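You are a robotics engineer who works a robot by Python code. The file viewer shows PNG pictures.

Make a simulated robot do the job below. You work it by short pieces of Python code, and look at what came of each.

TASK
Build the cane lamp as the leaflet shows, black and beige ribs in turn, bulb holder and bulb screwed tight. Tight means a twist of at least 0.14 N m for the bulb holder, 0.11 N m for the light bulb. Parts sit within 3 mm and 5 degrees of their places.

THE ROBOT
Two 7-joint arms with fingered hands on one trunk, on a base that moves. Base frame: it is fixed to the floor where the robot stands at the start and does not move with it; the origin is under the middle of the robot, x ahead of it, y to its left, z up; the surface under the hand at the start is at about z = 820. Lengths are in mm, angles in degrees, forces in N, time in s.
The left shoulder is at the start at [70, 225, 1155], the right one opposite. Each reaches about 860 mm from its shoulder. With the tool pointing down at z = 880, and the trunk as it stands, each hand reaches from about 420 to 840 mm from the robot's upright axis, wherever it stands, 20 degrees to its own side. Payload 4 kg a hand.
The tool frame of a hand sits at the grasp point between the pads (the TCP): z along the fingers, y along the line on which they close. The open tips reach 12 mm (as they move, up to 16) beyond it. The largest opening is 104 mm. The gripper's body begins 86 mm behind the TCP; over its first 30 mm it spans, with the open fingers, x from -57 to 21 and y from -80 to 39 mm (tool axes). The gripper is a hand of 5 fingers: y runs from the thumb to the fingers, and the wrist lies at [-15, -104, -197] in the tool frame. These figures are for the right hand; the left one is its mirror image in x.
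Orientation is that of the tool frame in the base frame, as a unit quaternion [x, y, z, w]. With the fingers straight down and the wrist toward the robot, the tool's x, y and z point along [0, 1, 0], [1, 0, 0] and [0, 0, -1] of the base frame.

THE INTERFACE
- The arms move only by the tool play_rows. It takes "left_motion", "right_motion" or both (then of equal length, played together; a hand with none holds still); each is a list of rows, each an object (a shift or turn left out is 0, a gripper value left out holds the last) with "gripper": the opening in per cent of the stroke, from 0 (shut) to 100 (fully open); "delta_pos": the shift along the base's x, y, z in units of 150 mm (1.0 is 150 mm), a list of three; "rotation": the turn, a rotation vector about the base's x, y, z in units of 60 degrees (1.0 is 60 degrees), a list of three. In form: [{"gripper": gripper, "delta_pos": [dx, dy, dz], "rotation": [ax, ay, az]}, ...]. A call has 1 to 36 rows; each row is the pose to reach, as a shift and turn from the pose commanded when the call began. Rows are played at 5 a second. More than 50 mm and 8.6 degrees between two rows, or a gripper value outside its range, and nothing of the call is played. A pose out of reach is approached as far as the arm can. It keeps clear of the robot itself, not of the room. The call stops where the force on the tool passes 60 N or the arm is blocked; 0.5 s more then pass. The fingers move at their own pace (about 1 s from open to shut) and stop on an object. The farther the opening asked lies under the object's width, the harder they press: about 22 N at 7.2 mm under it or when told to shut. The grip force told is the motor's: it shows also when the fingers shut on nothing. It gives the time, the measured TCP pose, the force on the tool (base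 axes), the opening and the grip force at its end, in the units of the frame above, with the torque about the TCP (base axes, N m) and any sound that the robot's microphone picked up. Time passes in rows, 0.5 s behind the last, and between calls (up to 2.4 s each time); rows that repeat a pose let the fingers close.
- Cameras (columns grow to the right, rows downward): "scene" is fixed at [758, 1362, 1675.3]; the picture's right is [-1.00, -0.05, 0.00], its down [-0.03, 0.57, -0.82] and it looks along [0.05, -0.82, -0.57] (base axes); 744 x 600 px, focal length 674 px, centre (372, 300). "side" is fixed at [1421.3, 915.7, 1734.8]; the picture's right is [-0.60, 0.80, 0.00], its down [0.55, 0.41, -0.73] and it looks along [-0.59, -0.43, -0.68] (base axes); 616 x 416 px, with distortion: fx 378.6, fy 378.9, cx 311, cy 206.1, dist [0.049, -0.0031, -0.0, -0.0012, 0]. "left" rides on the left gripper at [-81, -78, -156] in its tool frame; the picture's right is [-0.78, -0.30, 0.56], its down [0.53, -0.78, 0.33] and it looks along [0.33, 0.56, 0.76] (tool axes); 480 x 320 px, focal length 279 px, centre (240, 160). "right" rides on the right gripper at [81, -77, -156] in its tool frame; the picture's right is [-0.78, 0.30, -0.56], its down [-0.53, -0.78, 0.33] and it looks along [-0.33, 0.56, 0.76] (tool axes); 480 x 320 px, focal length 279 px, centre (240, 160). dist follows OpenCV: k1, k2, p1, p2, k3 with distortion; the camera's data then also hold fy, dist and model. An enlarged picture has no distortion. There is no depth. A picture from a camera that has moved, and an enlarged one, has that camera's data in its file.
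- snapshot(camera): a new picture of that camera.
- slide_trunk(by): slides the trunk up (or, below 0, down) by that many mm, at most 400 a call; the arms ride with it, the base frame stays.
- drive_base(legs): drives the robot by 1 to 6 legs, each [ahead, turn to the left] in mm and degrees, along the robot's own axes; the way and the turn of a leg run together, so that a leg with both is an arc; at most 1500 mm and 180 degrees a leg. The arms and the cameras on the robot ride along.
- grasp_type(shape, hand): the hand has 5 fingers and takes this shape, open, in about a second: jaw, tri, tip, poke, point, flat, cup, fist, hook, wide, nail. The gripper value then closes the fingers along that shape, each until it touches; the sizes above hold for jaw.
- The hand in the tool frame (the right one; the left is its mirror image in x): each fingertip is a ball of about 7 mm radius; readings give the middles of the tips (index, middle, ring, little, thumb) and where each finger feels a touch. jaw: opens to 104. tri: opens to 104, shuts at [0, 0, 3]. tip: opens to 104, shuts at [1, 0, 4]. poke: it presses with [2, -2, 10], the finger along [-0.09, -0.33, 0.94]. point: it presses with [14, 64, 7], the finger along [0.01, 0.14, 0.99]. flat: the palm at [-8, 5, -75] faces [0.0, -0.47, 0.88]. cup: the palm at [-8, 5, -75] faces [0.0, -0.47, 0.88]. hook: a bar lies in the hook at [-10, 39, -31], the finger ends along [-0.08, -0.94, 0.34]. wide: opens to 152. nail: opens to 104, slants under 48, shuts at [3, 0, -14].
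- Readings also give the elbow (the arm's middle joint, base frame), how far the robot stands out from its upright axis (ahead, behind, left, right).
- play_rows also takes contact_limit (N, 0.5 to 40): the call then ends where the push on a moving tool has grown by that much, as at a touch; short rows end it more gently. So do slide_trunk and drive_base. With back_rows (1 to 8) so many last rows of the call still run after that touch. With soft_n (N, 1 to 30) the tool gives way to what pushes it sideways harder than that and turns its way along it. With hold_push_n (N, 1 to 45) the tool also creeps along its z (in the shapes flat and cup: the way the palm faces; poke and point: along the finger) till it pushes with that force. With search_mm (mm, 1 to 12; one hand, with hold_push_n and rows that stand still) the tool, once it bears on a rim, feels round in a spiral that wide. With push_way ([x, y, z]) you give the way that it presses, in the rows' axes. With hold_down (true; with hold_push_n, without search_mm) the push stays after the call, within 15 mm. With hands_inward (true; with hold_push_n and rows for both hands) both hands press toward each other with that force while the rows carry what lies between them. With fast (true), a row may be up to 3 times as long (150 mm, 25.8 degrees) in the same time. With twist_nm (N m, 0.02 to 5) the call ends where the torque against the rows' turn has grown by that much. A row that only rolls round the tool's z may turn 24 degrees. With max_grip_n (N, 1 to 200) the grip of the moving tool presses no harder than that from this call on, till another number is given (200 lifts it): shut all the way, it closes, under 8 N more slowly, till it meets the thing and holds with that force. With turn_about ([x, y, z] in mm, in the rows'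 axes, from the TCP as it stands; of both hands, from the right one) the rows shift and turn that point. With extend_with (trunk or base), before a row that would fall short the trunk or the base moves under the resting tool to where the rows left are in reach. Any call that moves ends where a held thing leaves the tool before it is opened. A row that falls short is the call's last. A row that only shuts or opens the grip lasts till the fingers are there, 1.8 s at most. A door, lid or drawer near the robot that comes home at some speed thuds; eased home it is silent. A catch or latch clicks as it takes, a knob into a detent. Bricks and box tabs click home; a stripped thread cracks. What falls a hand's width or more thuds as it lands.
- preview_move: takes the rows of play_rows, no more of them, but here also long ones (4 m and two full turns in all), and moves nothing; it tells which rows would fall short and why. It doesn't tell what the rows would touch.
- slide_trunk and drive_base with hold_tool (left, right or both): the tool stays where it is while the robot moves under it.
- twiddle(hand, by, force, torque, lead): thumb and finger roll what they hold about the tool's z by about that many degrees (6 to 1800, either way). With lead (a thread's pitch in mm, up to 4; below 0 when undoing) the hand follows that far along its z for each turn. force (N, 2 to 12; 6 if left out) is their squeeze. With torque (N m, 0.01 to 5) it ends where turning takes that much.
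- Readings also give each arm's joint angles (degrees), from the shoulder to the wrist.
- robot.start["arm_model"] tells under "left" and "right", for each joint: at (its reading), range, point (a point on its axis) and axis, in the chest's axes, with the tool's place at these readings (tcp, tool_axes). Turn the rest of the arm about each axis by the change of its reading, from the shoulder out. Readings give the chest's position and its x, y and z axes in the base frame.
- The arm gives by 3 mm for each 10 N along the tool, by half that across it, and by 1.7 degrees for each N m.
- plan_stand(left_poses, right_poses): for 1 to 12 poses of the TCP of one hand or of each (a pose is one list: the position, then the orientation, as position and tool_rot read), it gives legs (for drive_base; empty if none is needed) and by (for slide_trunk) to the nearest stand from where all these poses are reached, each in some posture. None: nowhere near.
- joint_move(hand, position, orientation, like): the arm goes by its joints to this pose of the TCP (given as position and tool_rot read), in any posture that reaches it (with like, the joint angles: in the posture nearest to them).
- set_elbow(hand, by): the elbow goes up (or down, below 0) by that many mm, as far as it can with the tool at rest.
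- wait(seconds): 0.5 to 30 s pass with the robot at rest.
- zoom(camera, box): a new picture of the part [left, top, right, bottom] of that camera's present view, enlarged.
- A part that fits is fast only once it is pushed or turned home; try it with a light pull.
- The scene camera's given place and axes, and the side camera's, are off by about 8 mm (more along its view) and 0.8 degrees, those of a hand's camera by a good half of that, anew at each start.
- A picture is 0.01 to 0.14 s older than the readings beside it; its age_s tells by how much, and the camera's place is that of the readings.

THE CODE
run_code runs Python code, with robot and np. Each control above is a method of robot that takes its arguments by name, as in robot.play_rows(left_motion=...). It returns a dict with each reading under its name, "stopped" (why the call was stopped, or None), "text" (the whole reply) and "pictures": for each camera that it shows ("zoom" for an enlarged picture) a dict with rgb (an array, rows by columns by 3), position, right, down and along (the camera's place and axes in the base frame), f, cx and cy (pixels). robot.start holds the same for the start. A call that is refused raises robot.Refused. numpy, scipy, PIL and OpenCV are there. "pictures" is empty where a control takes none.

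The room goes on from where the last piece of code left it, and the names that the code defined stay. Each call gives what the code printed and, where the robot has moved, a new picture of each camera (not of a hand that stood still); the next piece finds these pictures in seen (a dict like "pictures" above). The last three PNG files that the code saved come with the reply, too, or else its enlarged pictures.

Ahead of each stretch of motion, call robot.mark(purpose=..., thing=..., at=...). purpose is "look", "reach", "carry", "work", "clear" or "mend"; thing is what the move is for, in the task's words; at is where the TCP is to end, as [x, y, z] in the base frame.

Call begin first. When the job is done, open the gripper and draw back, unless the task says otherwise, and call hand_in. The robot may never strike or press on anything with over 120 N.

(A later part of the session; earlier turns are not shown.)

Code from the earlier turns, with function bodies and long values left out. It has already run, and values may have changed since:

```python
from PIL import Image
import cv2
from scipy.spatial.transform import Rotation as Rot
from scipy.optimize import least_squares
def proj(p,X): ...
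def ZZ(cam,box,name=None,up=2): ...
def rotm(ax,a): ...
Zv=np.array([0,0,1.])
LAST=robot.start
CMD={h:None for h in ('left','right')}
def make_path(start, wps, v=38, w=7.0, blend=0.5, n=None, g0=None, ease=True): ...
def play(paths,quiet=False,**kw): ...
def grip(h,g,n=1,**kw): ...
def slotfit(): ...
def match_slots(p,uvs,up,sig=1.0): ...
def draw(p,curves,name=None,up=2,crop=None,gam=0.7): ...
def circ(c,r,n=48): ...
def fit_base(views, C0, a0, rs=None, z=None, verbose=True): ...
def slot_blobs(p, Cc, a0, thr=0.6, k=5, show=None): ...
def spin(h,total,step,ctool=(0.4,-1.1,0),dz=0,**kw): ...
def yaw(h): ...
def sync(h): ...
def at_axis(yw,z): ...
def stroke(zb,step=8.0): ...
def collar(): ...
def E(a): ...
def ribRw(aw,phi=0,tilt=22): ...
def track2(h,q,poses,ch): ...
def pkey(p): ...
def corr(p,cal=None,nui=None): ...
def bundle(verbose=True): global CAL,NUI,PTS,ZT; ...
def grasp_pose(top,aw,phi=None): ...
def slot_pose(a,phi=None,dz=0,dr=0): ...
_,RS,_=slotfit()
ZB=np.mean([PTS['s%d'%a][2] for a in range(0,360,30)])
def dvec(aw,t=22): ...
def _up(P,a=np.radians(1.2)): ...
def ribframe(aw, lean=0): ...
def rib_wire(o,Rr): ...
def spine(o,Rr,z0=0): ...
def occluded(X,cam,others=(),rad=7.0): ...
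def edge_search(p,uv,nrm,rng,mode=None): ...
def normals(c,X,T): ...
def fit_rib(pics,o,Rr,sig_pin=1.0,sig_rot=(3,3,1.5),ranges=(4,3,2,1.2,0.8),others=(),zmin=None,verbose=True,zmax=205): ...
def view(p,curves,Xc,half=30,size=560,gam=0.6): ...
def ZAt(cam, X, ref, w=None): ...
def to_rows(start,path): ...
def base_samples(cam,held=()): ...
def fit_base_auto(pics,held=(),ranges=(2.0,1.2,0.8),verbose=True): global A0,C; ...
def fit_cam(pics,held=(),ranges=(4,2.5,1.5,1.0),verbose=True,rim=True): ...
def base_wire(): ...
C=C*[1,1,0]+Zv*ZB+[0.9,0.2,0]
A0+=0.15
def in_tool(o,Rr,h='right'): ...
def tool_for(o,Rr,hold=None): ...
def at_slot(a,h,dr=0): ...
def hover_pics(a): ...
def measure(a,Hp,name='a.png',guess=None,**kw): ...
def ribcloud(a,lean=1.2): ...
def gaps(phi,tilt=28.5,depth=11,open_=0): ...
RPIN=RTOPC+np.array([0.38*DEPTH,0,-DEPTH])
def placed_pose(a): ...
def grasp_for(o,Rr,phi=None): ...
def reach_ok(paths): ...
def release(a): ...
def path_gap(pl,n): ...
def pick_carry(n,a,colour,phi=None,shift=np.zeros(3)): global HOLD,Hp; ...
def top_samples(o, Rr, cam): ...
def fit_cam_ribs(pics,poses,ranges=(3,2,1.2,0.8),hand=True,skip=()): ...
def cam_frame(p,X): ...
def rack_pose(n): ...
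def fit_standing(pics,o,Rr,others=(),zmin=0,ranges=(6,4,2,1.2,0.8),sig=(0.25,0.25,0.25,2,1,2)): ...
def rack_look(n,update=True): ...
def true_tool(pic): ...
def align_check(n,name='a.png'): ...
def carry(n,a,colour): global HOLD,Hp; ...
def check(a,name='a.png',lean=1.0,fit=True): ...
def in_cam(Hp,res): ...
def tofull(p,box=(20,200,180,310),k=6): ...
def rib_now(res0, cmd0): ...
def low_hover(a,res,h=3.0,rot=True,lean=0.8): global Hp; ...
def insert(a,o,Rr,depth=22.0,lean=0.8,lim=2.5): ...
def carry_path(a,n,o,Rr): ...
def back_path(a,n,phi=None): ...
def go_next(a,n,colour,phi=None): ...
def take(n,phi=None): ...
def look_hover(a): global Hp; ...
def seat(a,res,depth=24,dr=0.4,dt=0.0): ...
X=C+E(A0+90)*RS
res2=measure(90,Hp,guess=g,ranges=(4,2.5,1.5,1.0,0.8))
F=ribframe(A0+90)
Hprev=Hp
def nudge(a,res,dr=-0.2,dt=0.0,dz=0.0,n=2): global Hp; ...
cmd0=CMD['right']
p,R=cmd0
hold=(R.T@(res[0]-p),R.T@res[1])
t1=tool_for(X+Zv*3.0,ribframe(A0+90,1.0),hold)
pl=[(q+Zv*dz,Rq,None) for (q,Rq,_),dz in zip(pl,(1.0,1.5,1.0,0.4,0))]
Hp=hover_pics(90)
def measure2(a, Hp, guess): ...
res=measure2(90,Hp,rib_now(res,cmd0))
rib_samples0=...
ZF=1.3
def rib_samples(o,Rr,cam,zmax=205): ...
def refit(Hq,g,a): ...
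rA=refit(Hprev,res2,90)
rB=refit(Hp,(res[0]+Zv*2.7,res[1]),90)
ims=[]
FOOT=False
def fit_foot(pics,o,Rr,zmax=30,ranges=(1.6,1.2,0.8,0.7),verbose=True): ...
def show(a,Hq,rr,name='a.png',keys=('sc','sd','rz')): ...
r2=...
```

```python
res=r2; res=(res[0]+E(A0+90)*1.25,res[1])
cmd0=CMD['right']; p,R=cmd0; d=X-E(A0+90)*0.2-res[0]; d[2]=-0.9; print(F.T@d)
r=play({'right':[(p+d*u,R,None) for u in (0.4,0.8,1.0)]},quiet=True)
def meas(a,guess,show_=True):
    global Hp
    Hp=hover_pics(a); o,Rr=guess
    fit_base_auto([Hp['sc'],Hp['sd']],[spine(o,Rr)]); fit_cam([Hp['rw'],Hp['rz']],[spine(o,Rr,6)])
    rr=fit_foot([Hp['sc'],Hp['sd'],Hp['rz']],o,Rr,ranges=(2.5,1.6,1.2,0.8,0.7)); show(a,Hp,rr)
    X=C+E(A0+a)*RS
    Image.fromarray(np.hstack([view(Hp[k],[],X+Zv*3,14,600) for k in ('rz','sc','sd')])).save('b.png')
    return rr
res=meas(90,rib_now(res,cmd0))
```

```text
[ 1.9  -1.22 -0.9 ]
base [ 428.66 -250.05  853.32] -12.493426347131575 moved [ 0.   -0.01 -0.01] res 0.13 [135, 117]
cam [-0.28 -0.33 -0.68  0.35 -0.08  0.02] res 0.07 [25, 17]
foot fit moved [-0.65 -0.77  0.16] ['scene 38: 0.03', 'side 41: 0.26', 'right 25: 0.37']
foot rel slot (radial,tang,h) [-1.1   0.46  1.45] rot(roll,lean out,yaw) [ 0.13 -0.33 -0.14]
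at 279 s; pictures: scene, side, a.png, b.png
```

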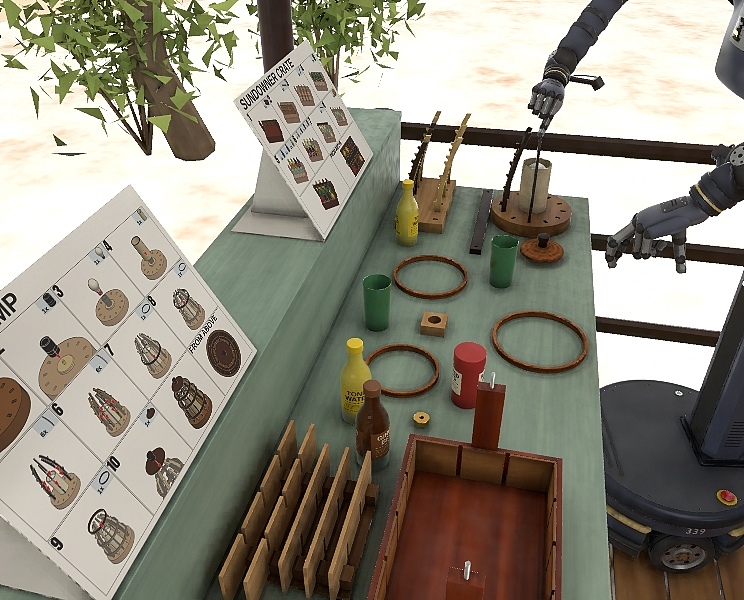

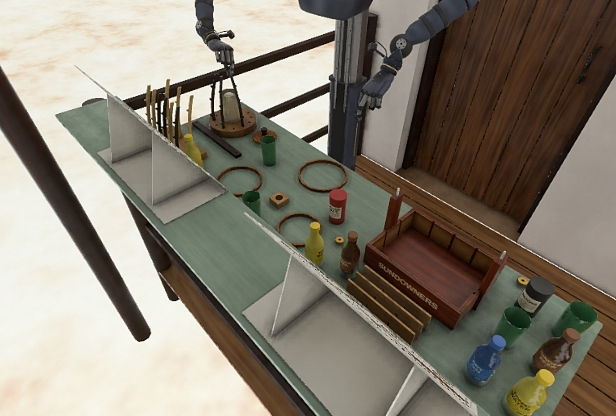

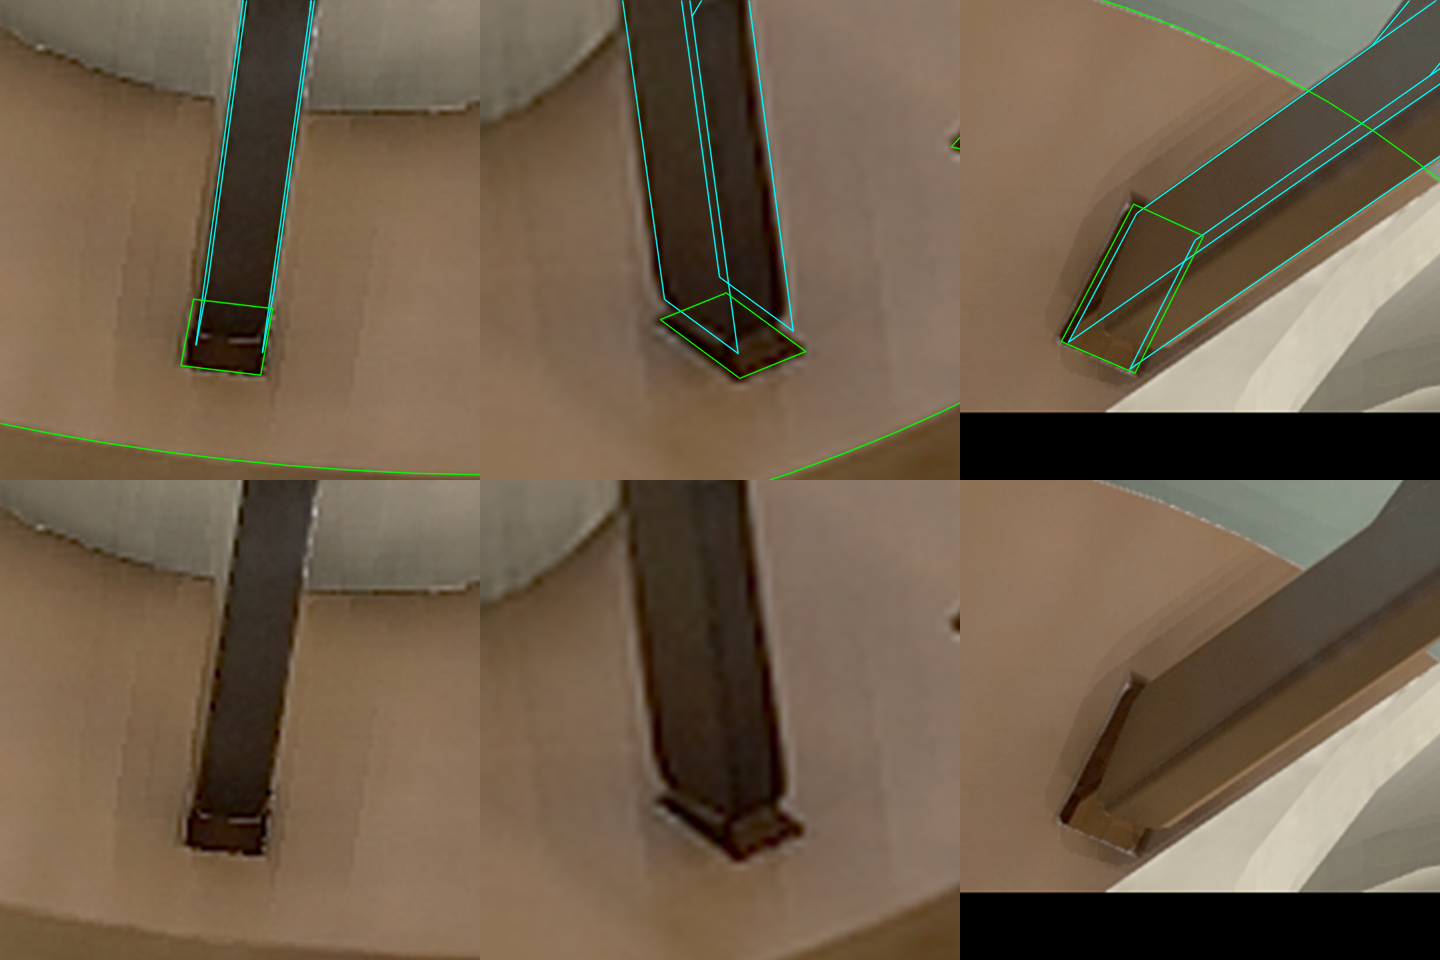

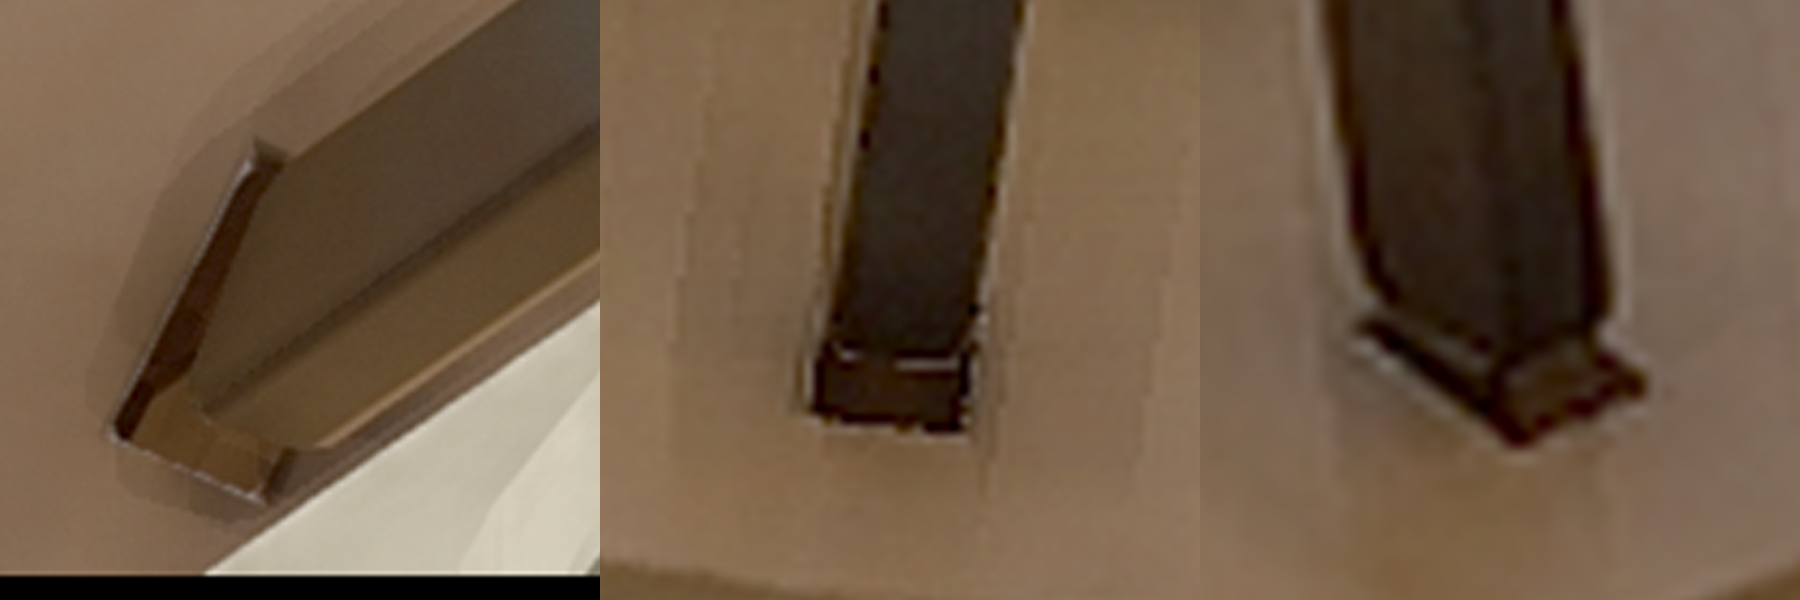

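```python
cmd0=CMD['right']; p,R=cmd0; d=-E(A0+90)*0.25-E(A0+180)*0.2
robot.mark(purpose='carry',thing='black rib',at=[float(x) for x in p-Zv*21])
r=play({'right':[(p+d-Zv*z,R,None) for z in (0.4,0.9,1.3,1.7,2.1,2.5,3.0,3.6,4.4)]})
res_b=res
res=meas(90,rib_now(res,cmd0))
```

```text
t280.7 right [ 438.6 -213.  1073.1] err [ 1.17 -0.09  1.19] [ 0.13  0.11 -0.  ] F [-1.2, -0.6, 3.4] M [0.02, 0.0, 0.01] w 4.3 gf 5.6 q [  77   71 -122  104   15   32   29] elb [ 188 -536 1392]
    right_touch: [[0.3, 5.5, 4.5], -, -, -, [1.1, -5.7, 4.2]]
    right joints allow a turn about the tool's z of: [30.0, -220.0]
base [ 428.66 -250.03  853.32] -12.488339649584251 moved [-0.01  0.01  0.01] res 0.13 [138, 122]
cam [-0.19 -1.63 -0.01  0.05 -0.02  0.03] res 0.07 [22, 9]
foot fit moved [ 0.77  0.36 -0.04] ['scene 33: -0.01', 'side 33: 0.24', 'right 15: 0.37']
foot rel slot (radial,tang,h) [-0.85 -0.43 -3.  ] rot(roll,lean out,yaw) [ 0.13 -0.33 -0.15]
at 281 s; pictures: scene, side, a.png, b.png
```

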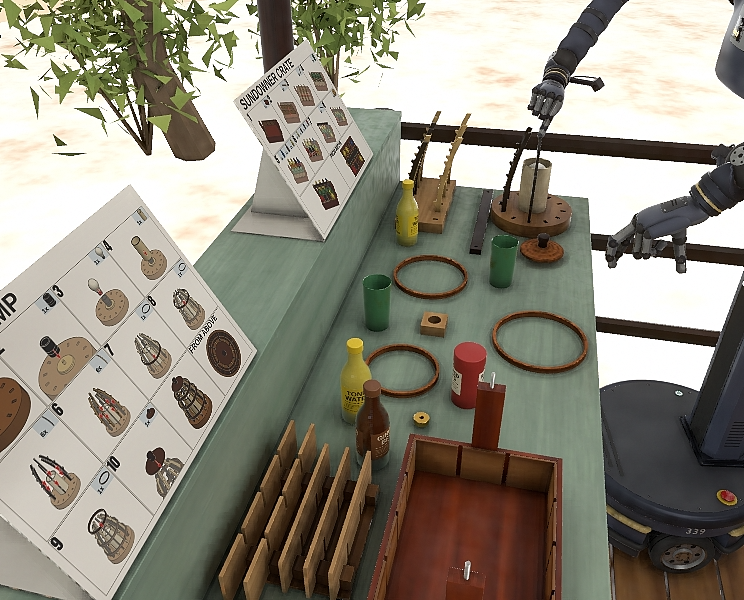

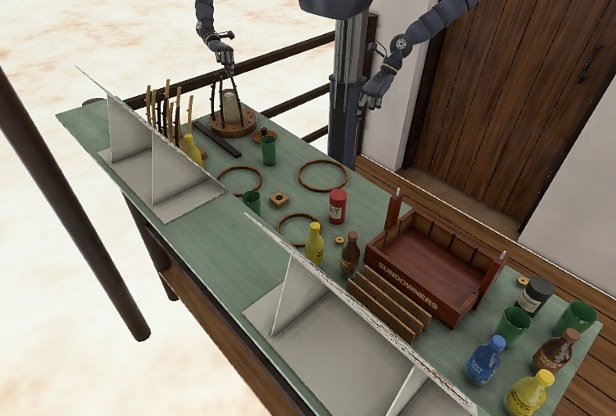

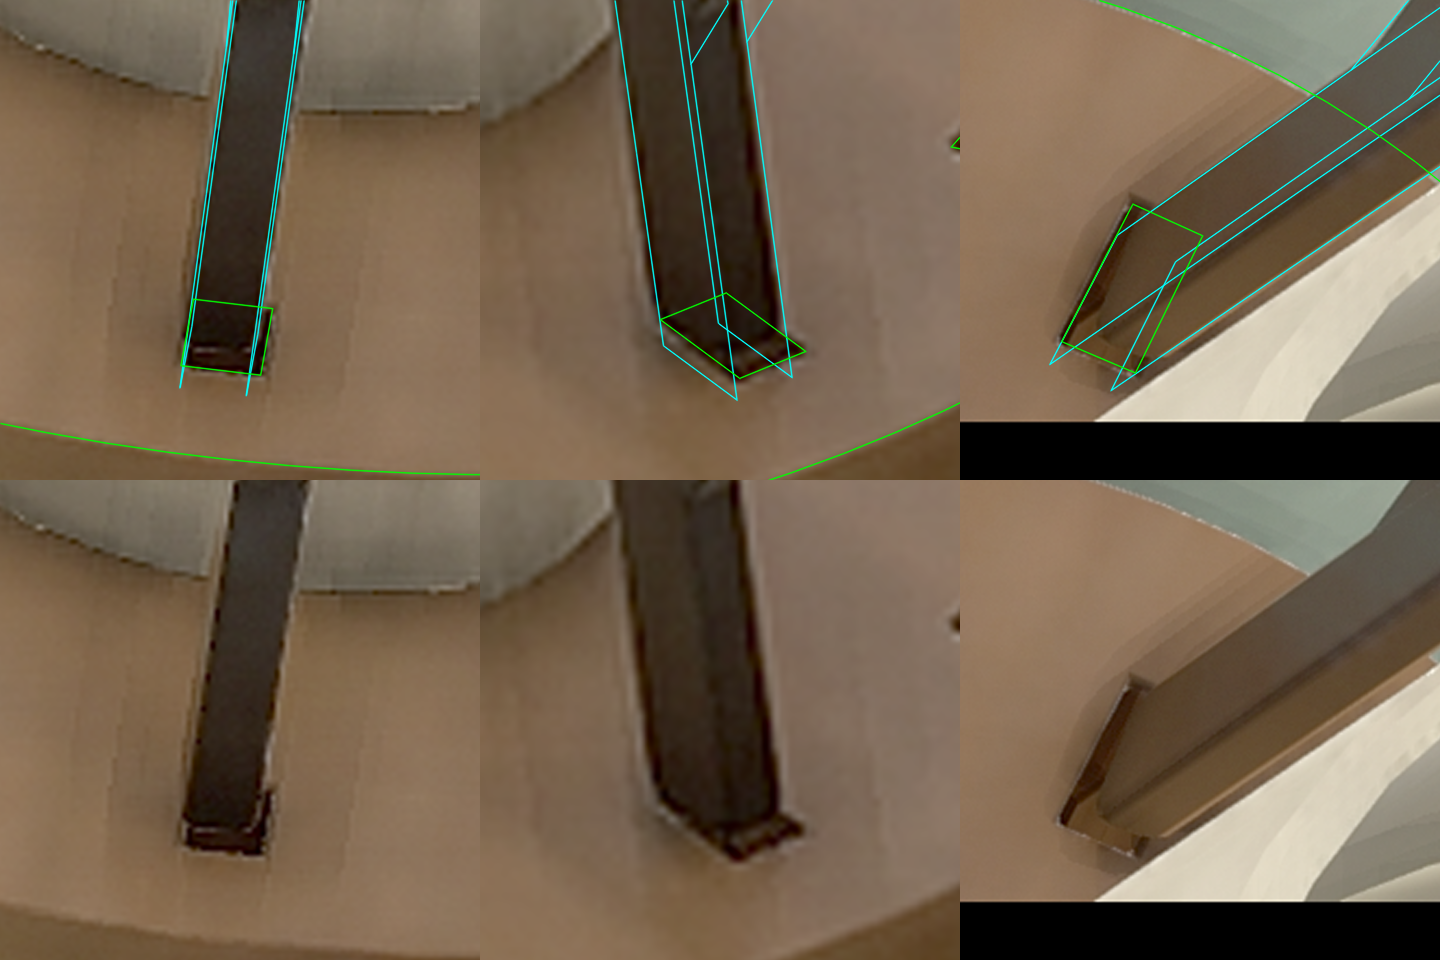

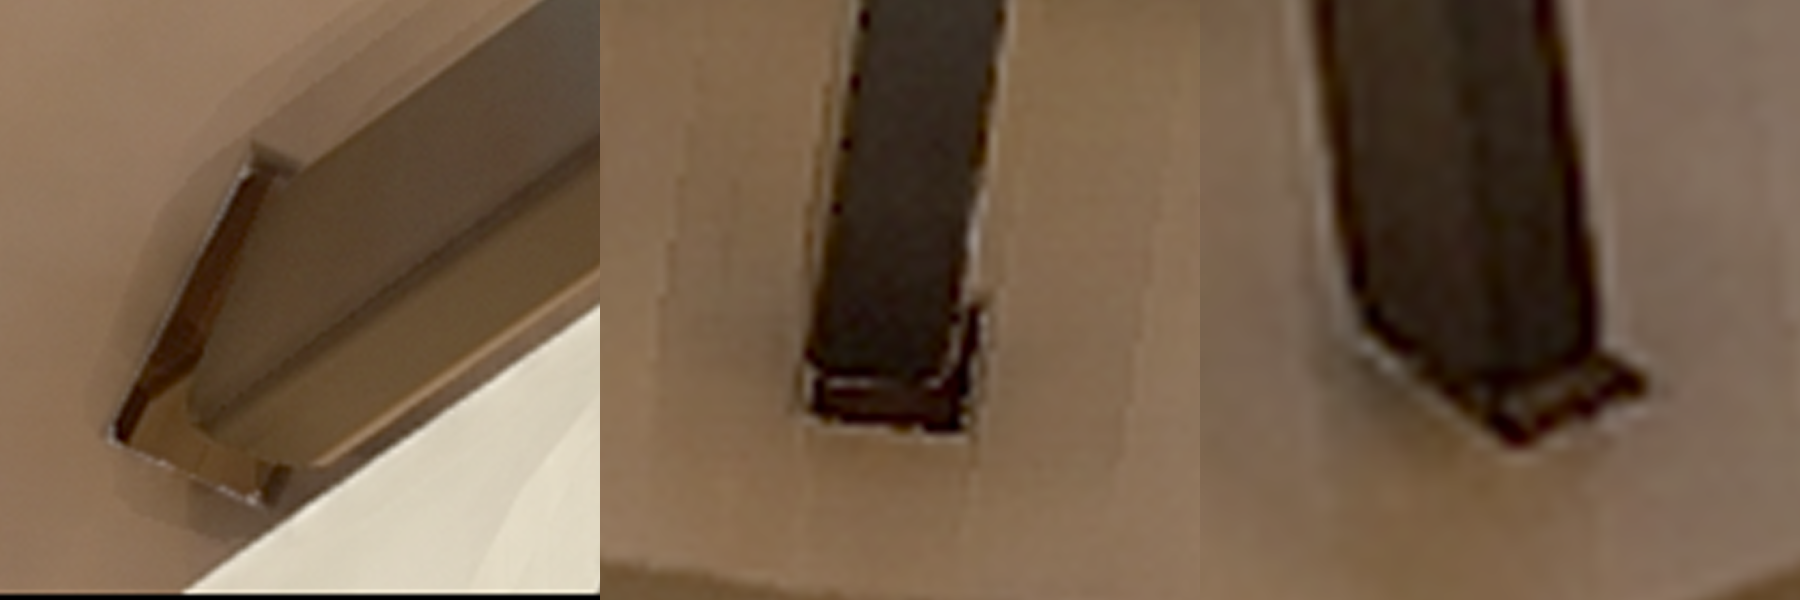

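```python
z=ZZ('right',[150,170,330,290]); z2=ZZ('scene',[490,75,615,176]); z3=ZZ('side',[178,30,282,100])
top=X+ribframe(A0+90)@RPIN
Image.fromarray(np.hstack([view(z,[],top,45,640),view(z2,[],top,60,640),view(z3,[],top,60,640)])).save('a.png')
Image.fromarray(np.hstack([view(Hp['rw'],[],X+Zv*10,60,640),view(Hp['sc'],[],X+Zv*10,70,640),view(Hp['sd'],[],X+Zv*10,70,640)])).save('b.png')
rr=fit_rib([Hp['sc'],Hp['sd'],Hp['rw'],Hp['rz'],Hp['sc2']],res[0]+Zv*3.5,res[1],sig_pin=2.5,zmin=ZB-0.5,ranges=(2.5,1.5,1.0,0.8)); show(90,Hp,rr,'c.png')
print(LAST['text'] if isinstance(LAST,dict) and 'text' in LAST else LAST)
```

```text
rib fit [-1.21 -0.98 -0.61 -0.15 -0.3  -0.15] med res 0.13 [101, 112, 83, 36, 44]
foot rel slot (radial,tang,h) [-0.92 -0.13  0.11] rot(roll,lean out,yaw) [-0.02 -0.63 -0.3 ]
time: 280.7
left_position: [349.2, 370.8, 1070.3]
left_tool_rot: [0.767, 0.641, -0.001, 0.005]
left_wrist_force: [0.7, 0.6, 0.2]
left_moment: [-0.01, 0.01, 0.01]
left_grip_width: 96.2
left_grasp_force: 0.1
left_shape: tri
left_fingertips: [[-8.1, 52.4, 5.3], [7.6, 54.4, 3.7], [24.8, -6.4, -56.4], [35.7, -7.9, -60.9], [0.6, -55.6, 3.1]]
left_joint angles: [42.5, 99.0, -85.6, 131.1, 22.0, -27.2, 64.1]
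left_elbow: [50.3, 553.9, 1452.5]
right_position: [438.6, -213.0, 1073.1]
right_tool_rot: [0.107, 0.947, 0.266, 0.142]
right_wrist_force: [-1.2, -0.6, 3.4]
right_moment: [0.02, 0.0, 0.01]
right_grip_width: 4.3
right_grasp_force: 5.6
right_shape: tip
right_fingertips: [[0.8, 8.4, 5.0], [-8.4, -1.7, -59.8], [-24.5, -4.3, -65.8], [-37.0, -4.8, -71.2], [0.0, -11.8, 3.2]]
right_touch: [[0.3, 5.5, 4.5], -, -, -, [1.1, -5.7, 4.2]]
right_joint angles: [76.8, 71.1, -121.5, 103.5, 15.0, 32.4, 29.0]
right_elbow: [187.5, -535.9, 1392.4]
right joints allow a turn about the tool's z of: [30.0, -220.0]
trunk travel left (down, up): [-925.0, 15.0]
robot x, y, heading: [-0.7, 0.4, -0.3]
stands out: [477.0, 270.0, 621.0, 604.0]
chest position: [-0.9, -0.4, 1429.0]
chest axes: [[1.0, 0.0, 0.0002], [0.0, 1.0, -0.0001], [-0.0002, 0.0001, 1.0]]
at 281 s; pictures: a.png, b.png, c.png
```

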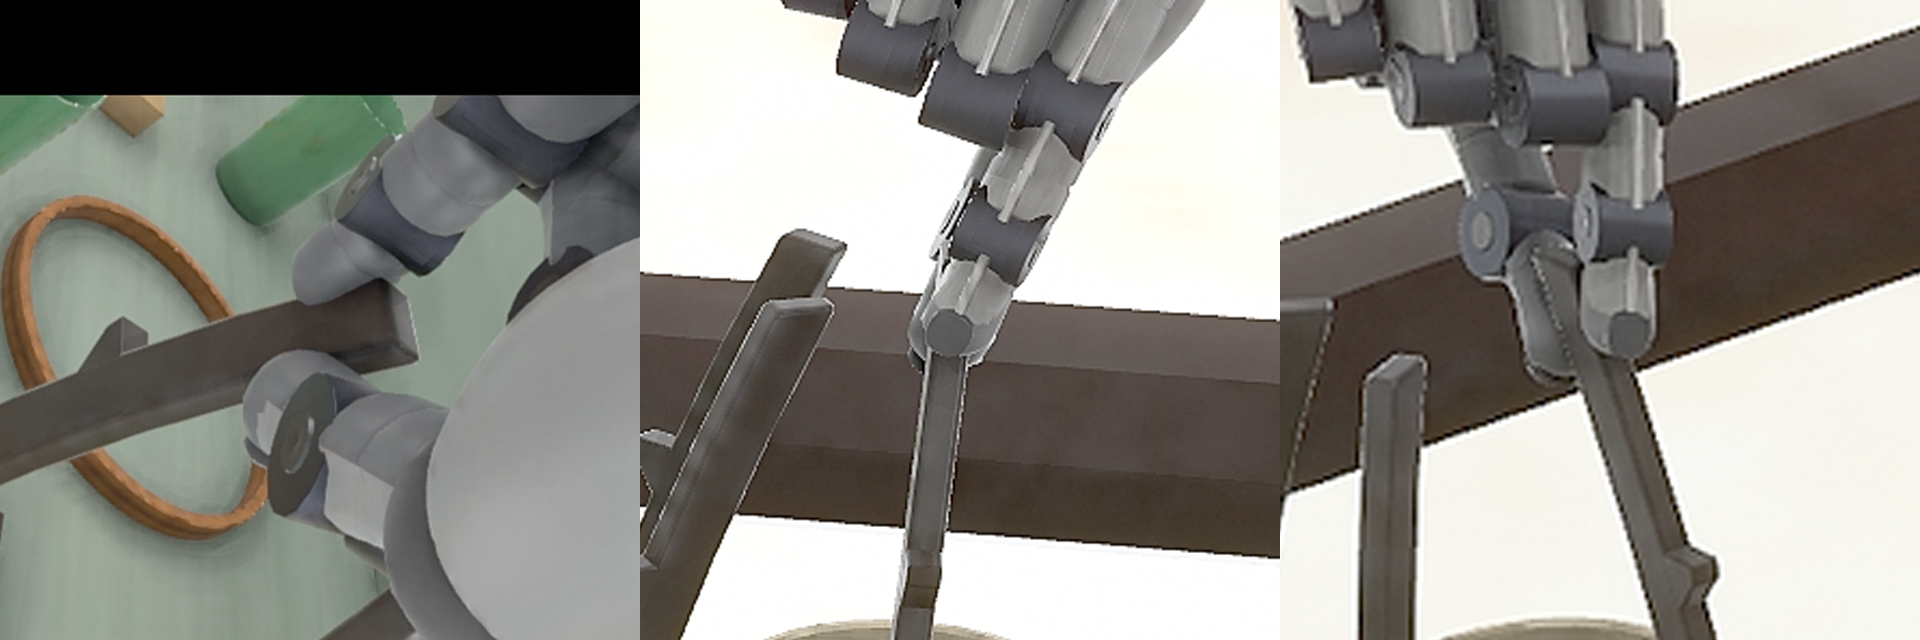

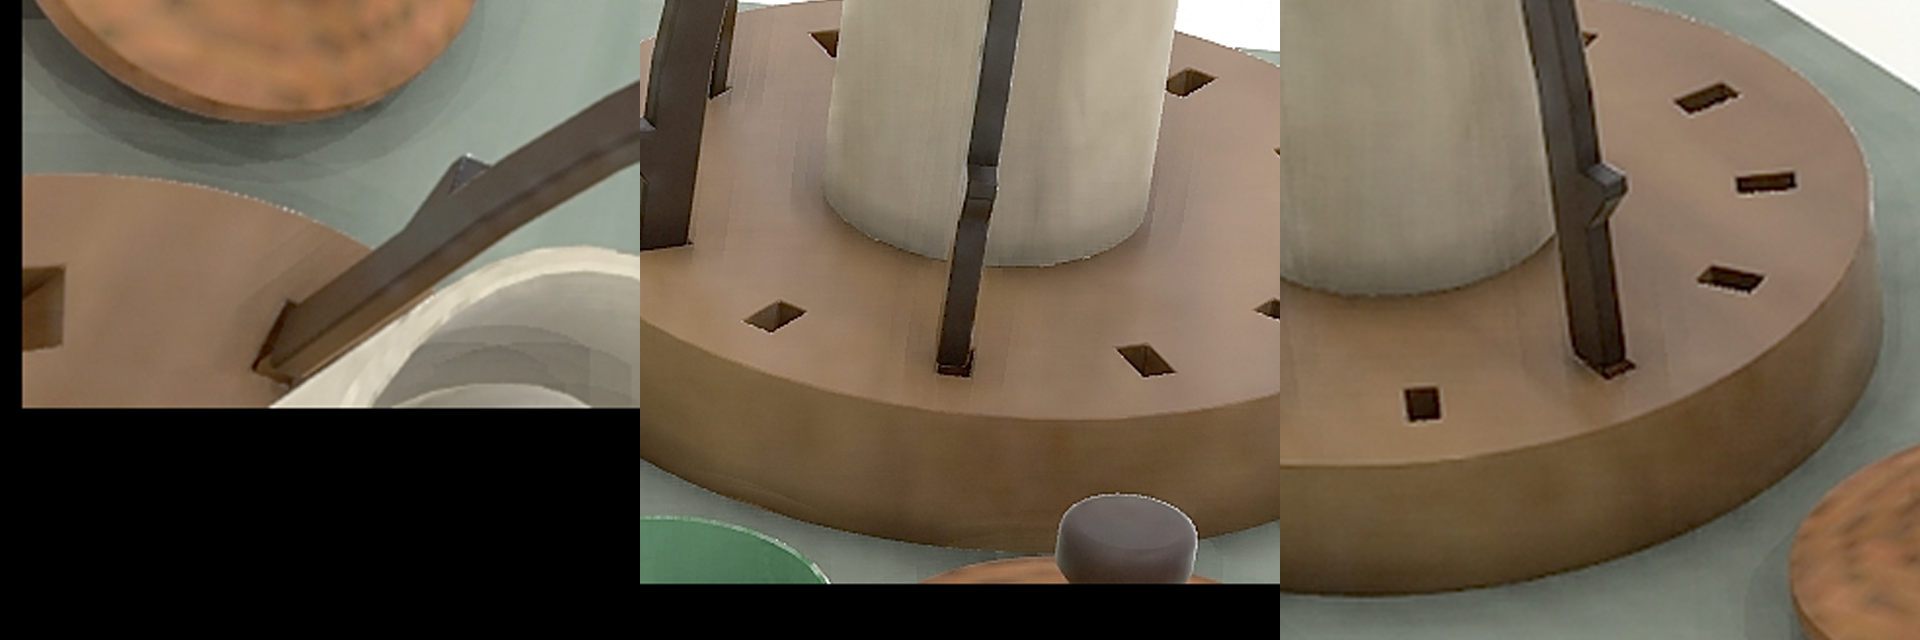

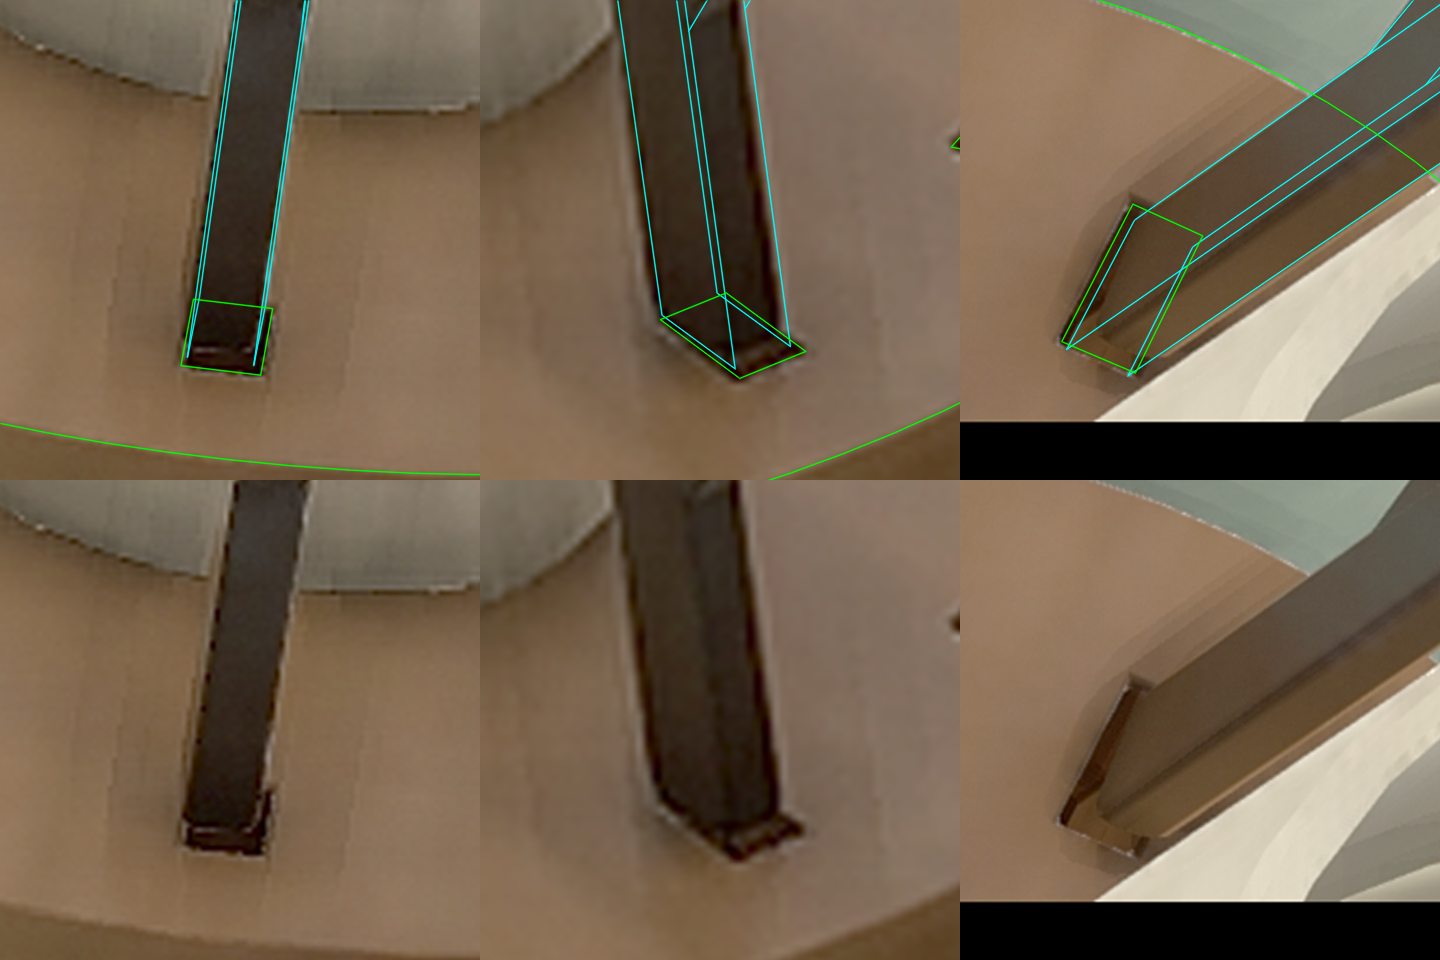

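```python
zz=ZAt('right',X+Zv*3,Hp['ref'],80)
def rect(p,O,ex,ey,half=12,k=32,gam=0.55):
    c=corr(p); n=int(2*half*k); u=(np.arange(n)+0.5)/k-half; U,V=np.meshgrid(u,-u)
    P=O+U[...,None]*ex+V[...,None]*ey; uv=proj(c,P.reshape(-1,3)).reshape(n,n,2).astype(np.float32)-0.5
    im=cv2.remap((255*(p['rgb']/255.)**gam).astype(np.uint8),uv[...,0],uv[...,1],cv2.INTER_CUBIC)
    return im
ex=E(A0+90); ey=E(A0+180)
ims=[]
for im in (rect(zz,X,ex,ey),rect(Hprev['rz'],X,ex,ey)):
    im=np.clip((im.astype(float)-40)*1.9,0,255).astype(np.uint8).copy()
    for v in range(-12,13,2):
        cv2.line(im,(int((v+12)*32),0),(int((v+12)*32),12),(0,255,0),1); cv2.line(im,(0,int((v+12)*32)),(12,int((v+12)*32)),(0,255,0),1)
    ims.append(im)
Image.fromarray(np.hstack(ims)).save('a.png')
c=corr(zz); print(F.T@(c['position']-X))
```

```text
[-173.18  101.81  292.27]
at 281 s; pictures: a.png
```

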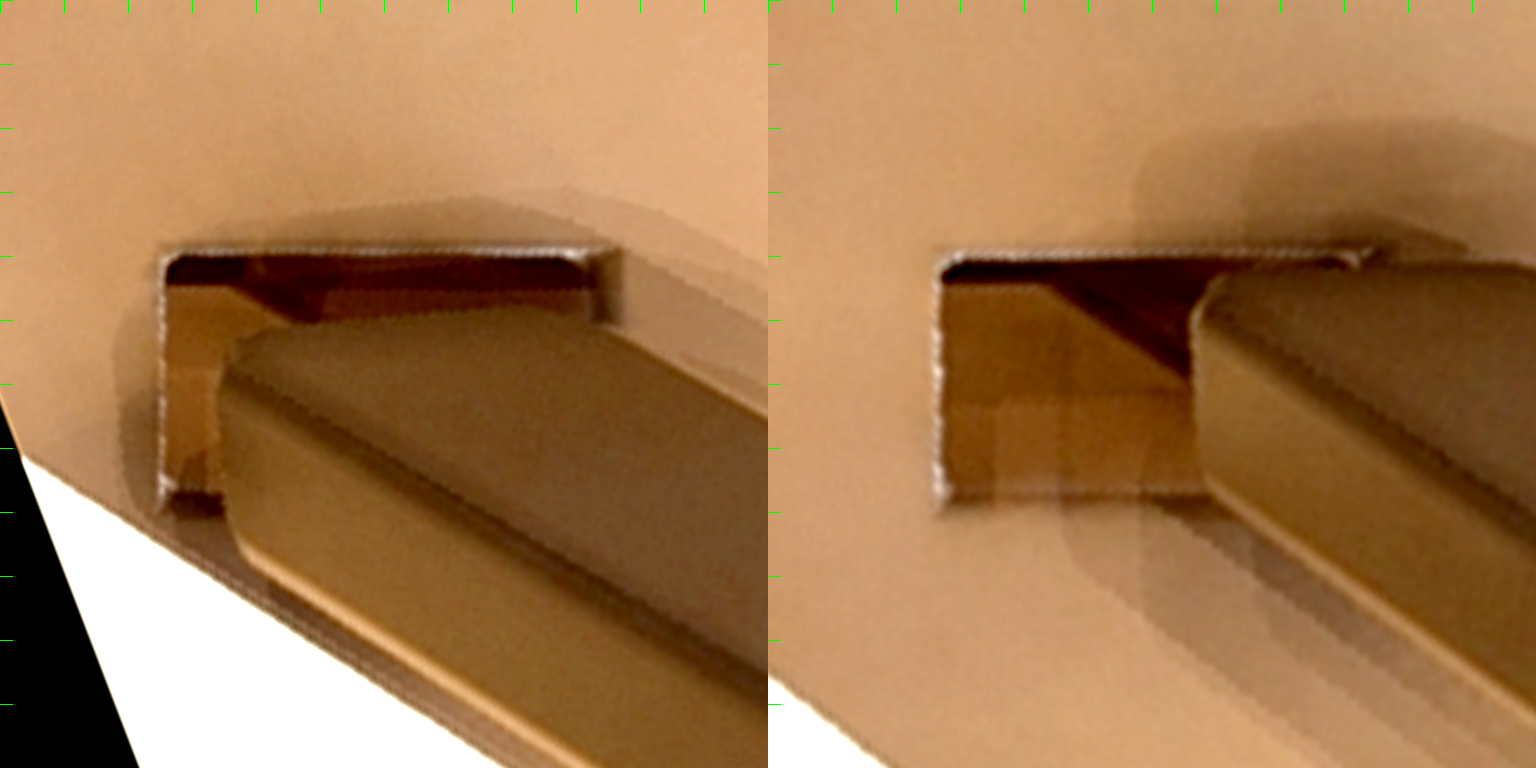

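```python
pin=rr[0]+rr[1]@RPIN
def pose_from(o,pin,yaw,a):
    # rib pose through a foot and a pinch point, with a given yaw
    F=ribframe(A0+a); best=least_squares(lambda x:(F@Rot.from_rotvec(np.radians([x[0],x[1],yaw])).as_matrix()@RPIN-(pin-o))[:2],[0,0])
    return o,F@Rot.from_rotvec(np.radians([*best.x,yaw])).as_matrix()
for yw in (0,2.5,4.6,7):
    g=pose_from(rr[0],pin,yw,90)
    r3=fit_rib([Hp['sc'],Hp['sd'],Hp['rw'],Hp['rz'],Hp['sc2']],*g,sig_pin=2.5,sig_rot=(4,4,8),zmin=ZB-0.5,ranges=(2,1.5,1.0,0.8,0.8)); show(90,Hp,r3,'c.png')
    if yw==4.6: r46=r3
cv=[(w,(0,255,255)) for w in rib_wire(*r46)]
zt=ZZ('right',[30,190,260,320])
Image.fromarray(np.hstack([view(Hp['sc2'],cv,X+Zv*150,95,800),view(Hp['sc'],cv,X+Zv*50,65,800)])).save('a.png')
Image.fromarray(draw(zt,cv,up=3)).save('b.png')
```

```text
rib fit [-0.04  0.   -0.04  0.05 -0.01 -0.38] med res 0.11 [101, 112, 84, 37, 43]
foot rel slot (radial,tang,h) [-0.9  -0.14  0.08] rot(roll,lean out,yaw) [-0.02 -0.64 -0.38]
rib fit [ 1.83  0.72 -0.91 -0.28  0.35  3.23] med res 0.09 [100, 111, 81, 34, 45]
foot rel slot (radial,tang,h) [-1.23 -0.77 -1.06] rot(roll,lean out,yaw) [-0.83 -0.27  5.73]
rib fit [ 1.84  0.73 -0.78  0.11  0.37  1.12] med res 0.10 [100, 113, 83, 35, 45]
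foot rel slot (radial,tang,h) [-1.3  -0.75 -0.94] rot(roll,lean out,yaw) [-0.82 -0.25  5.72]
rib fit [ 1.84  0.66 -0.61  0.54  0.34 -1.27] med res 0.10 [101, 113, 83, 34, 45]
foot rel slot (radial,tang,h) [-1.28 -0.74 -0.76] rot(roll,lean out,yaw) [-0.82 -0.27  5.73]
at 281 s; pictures: c.png, a.png, b.png
```

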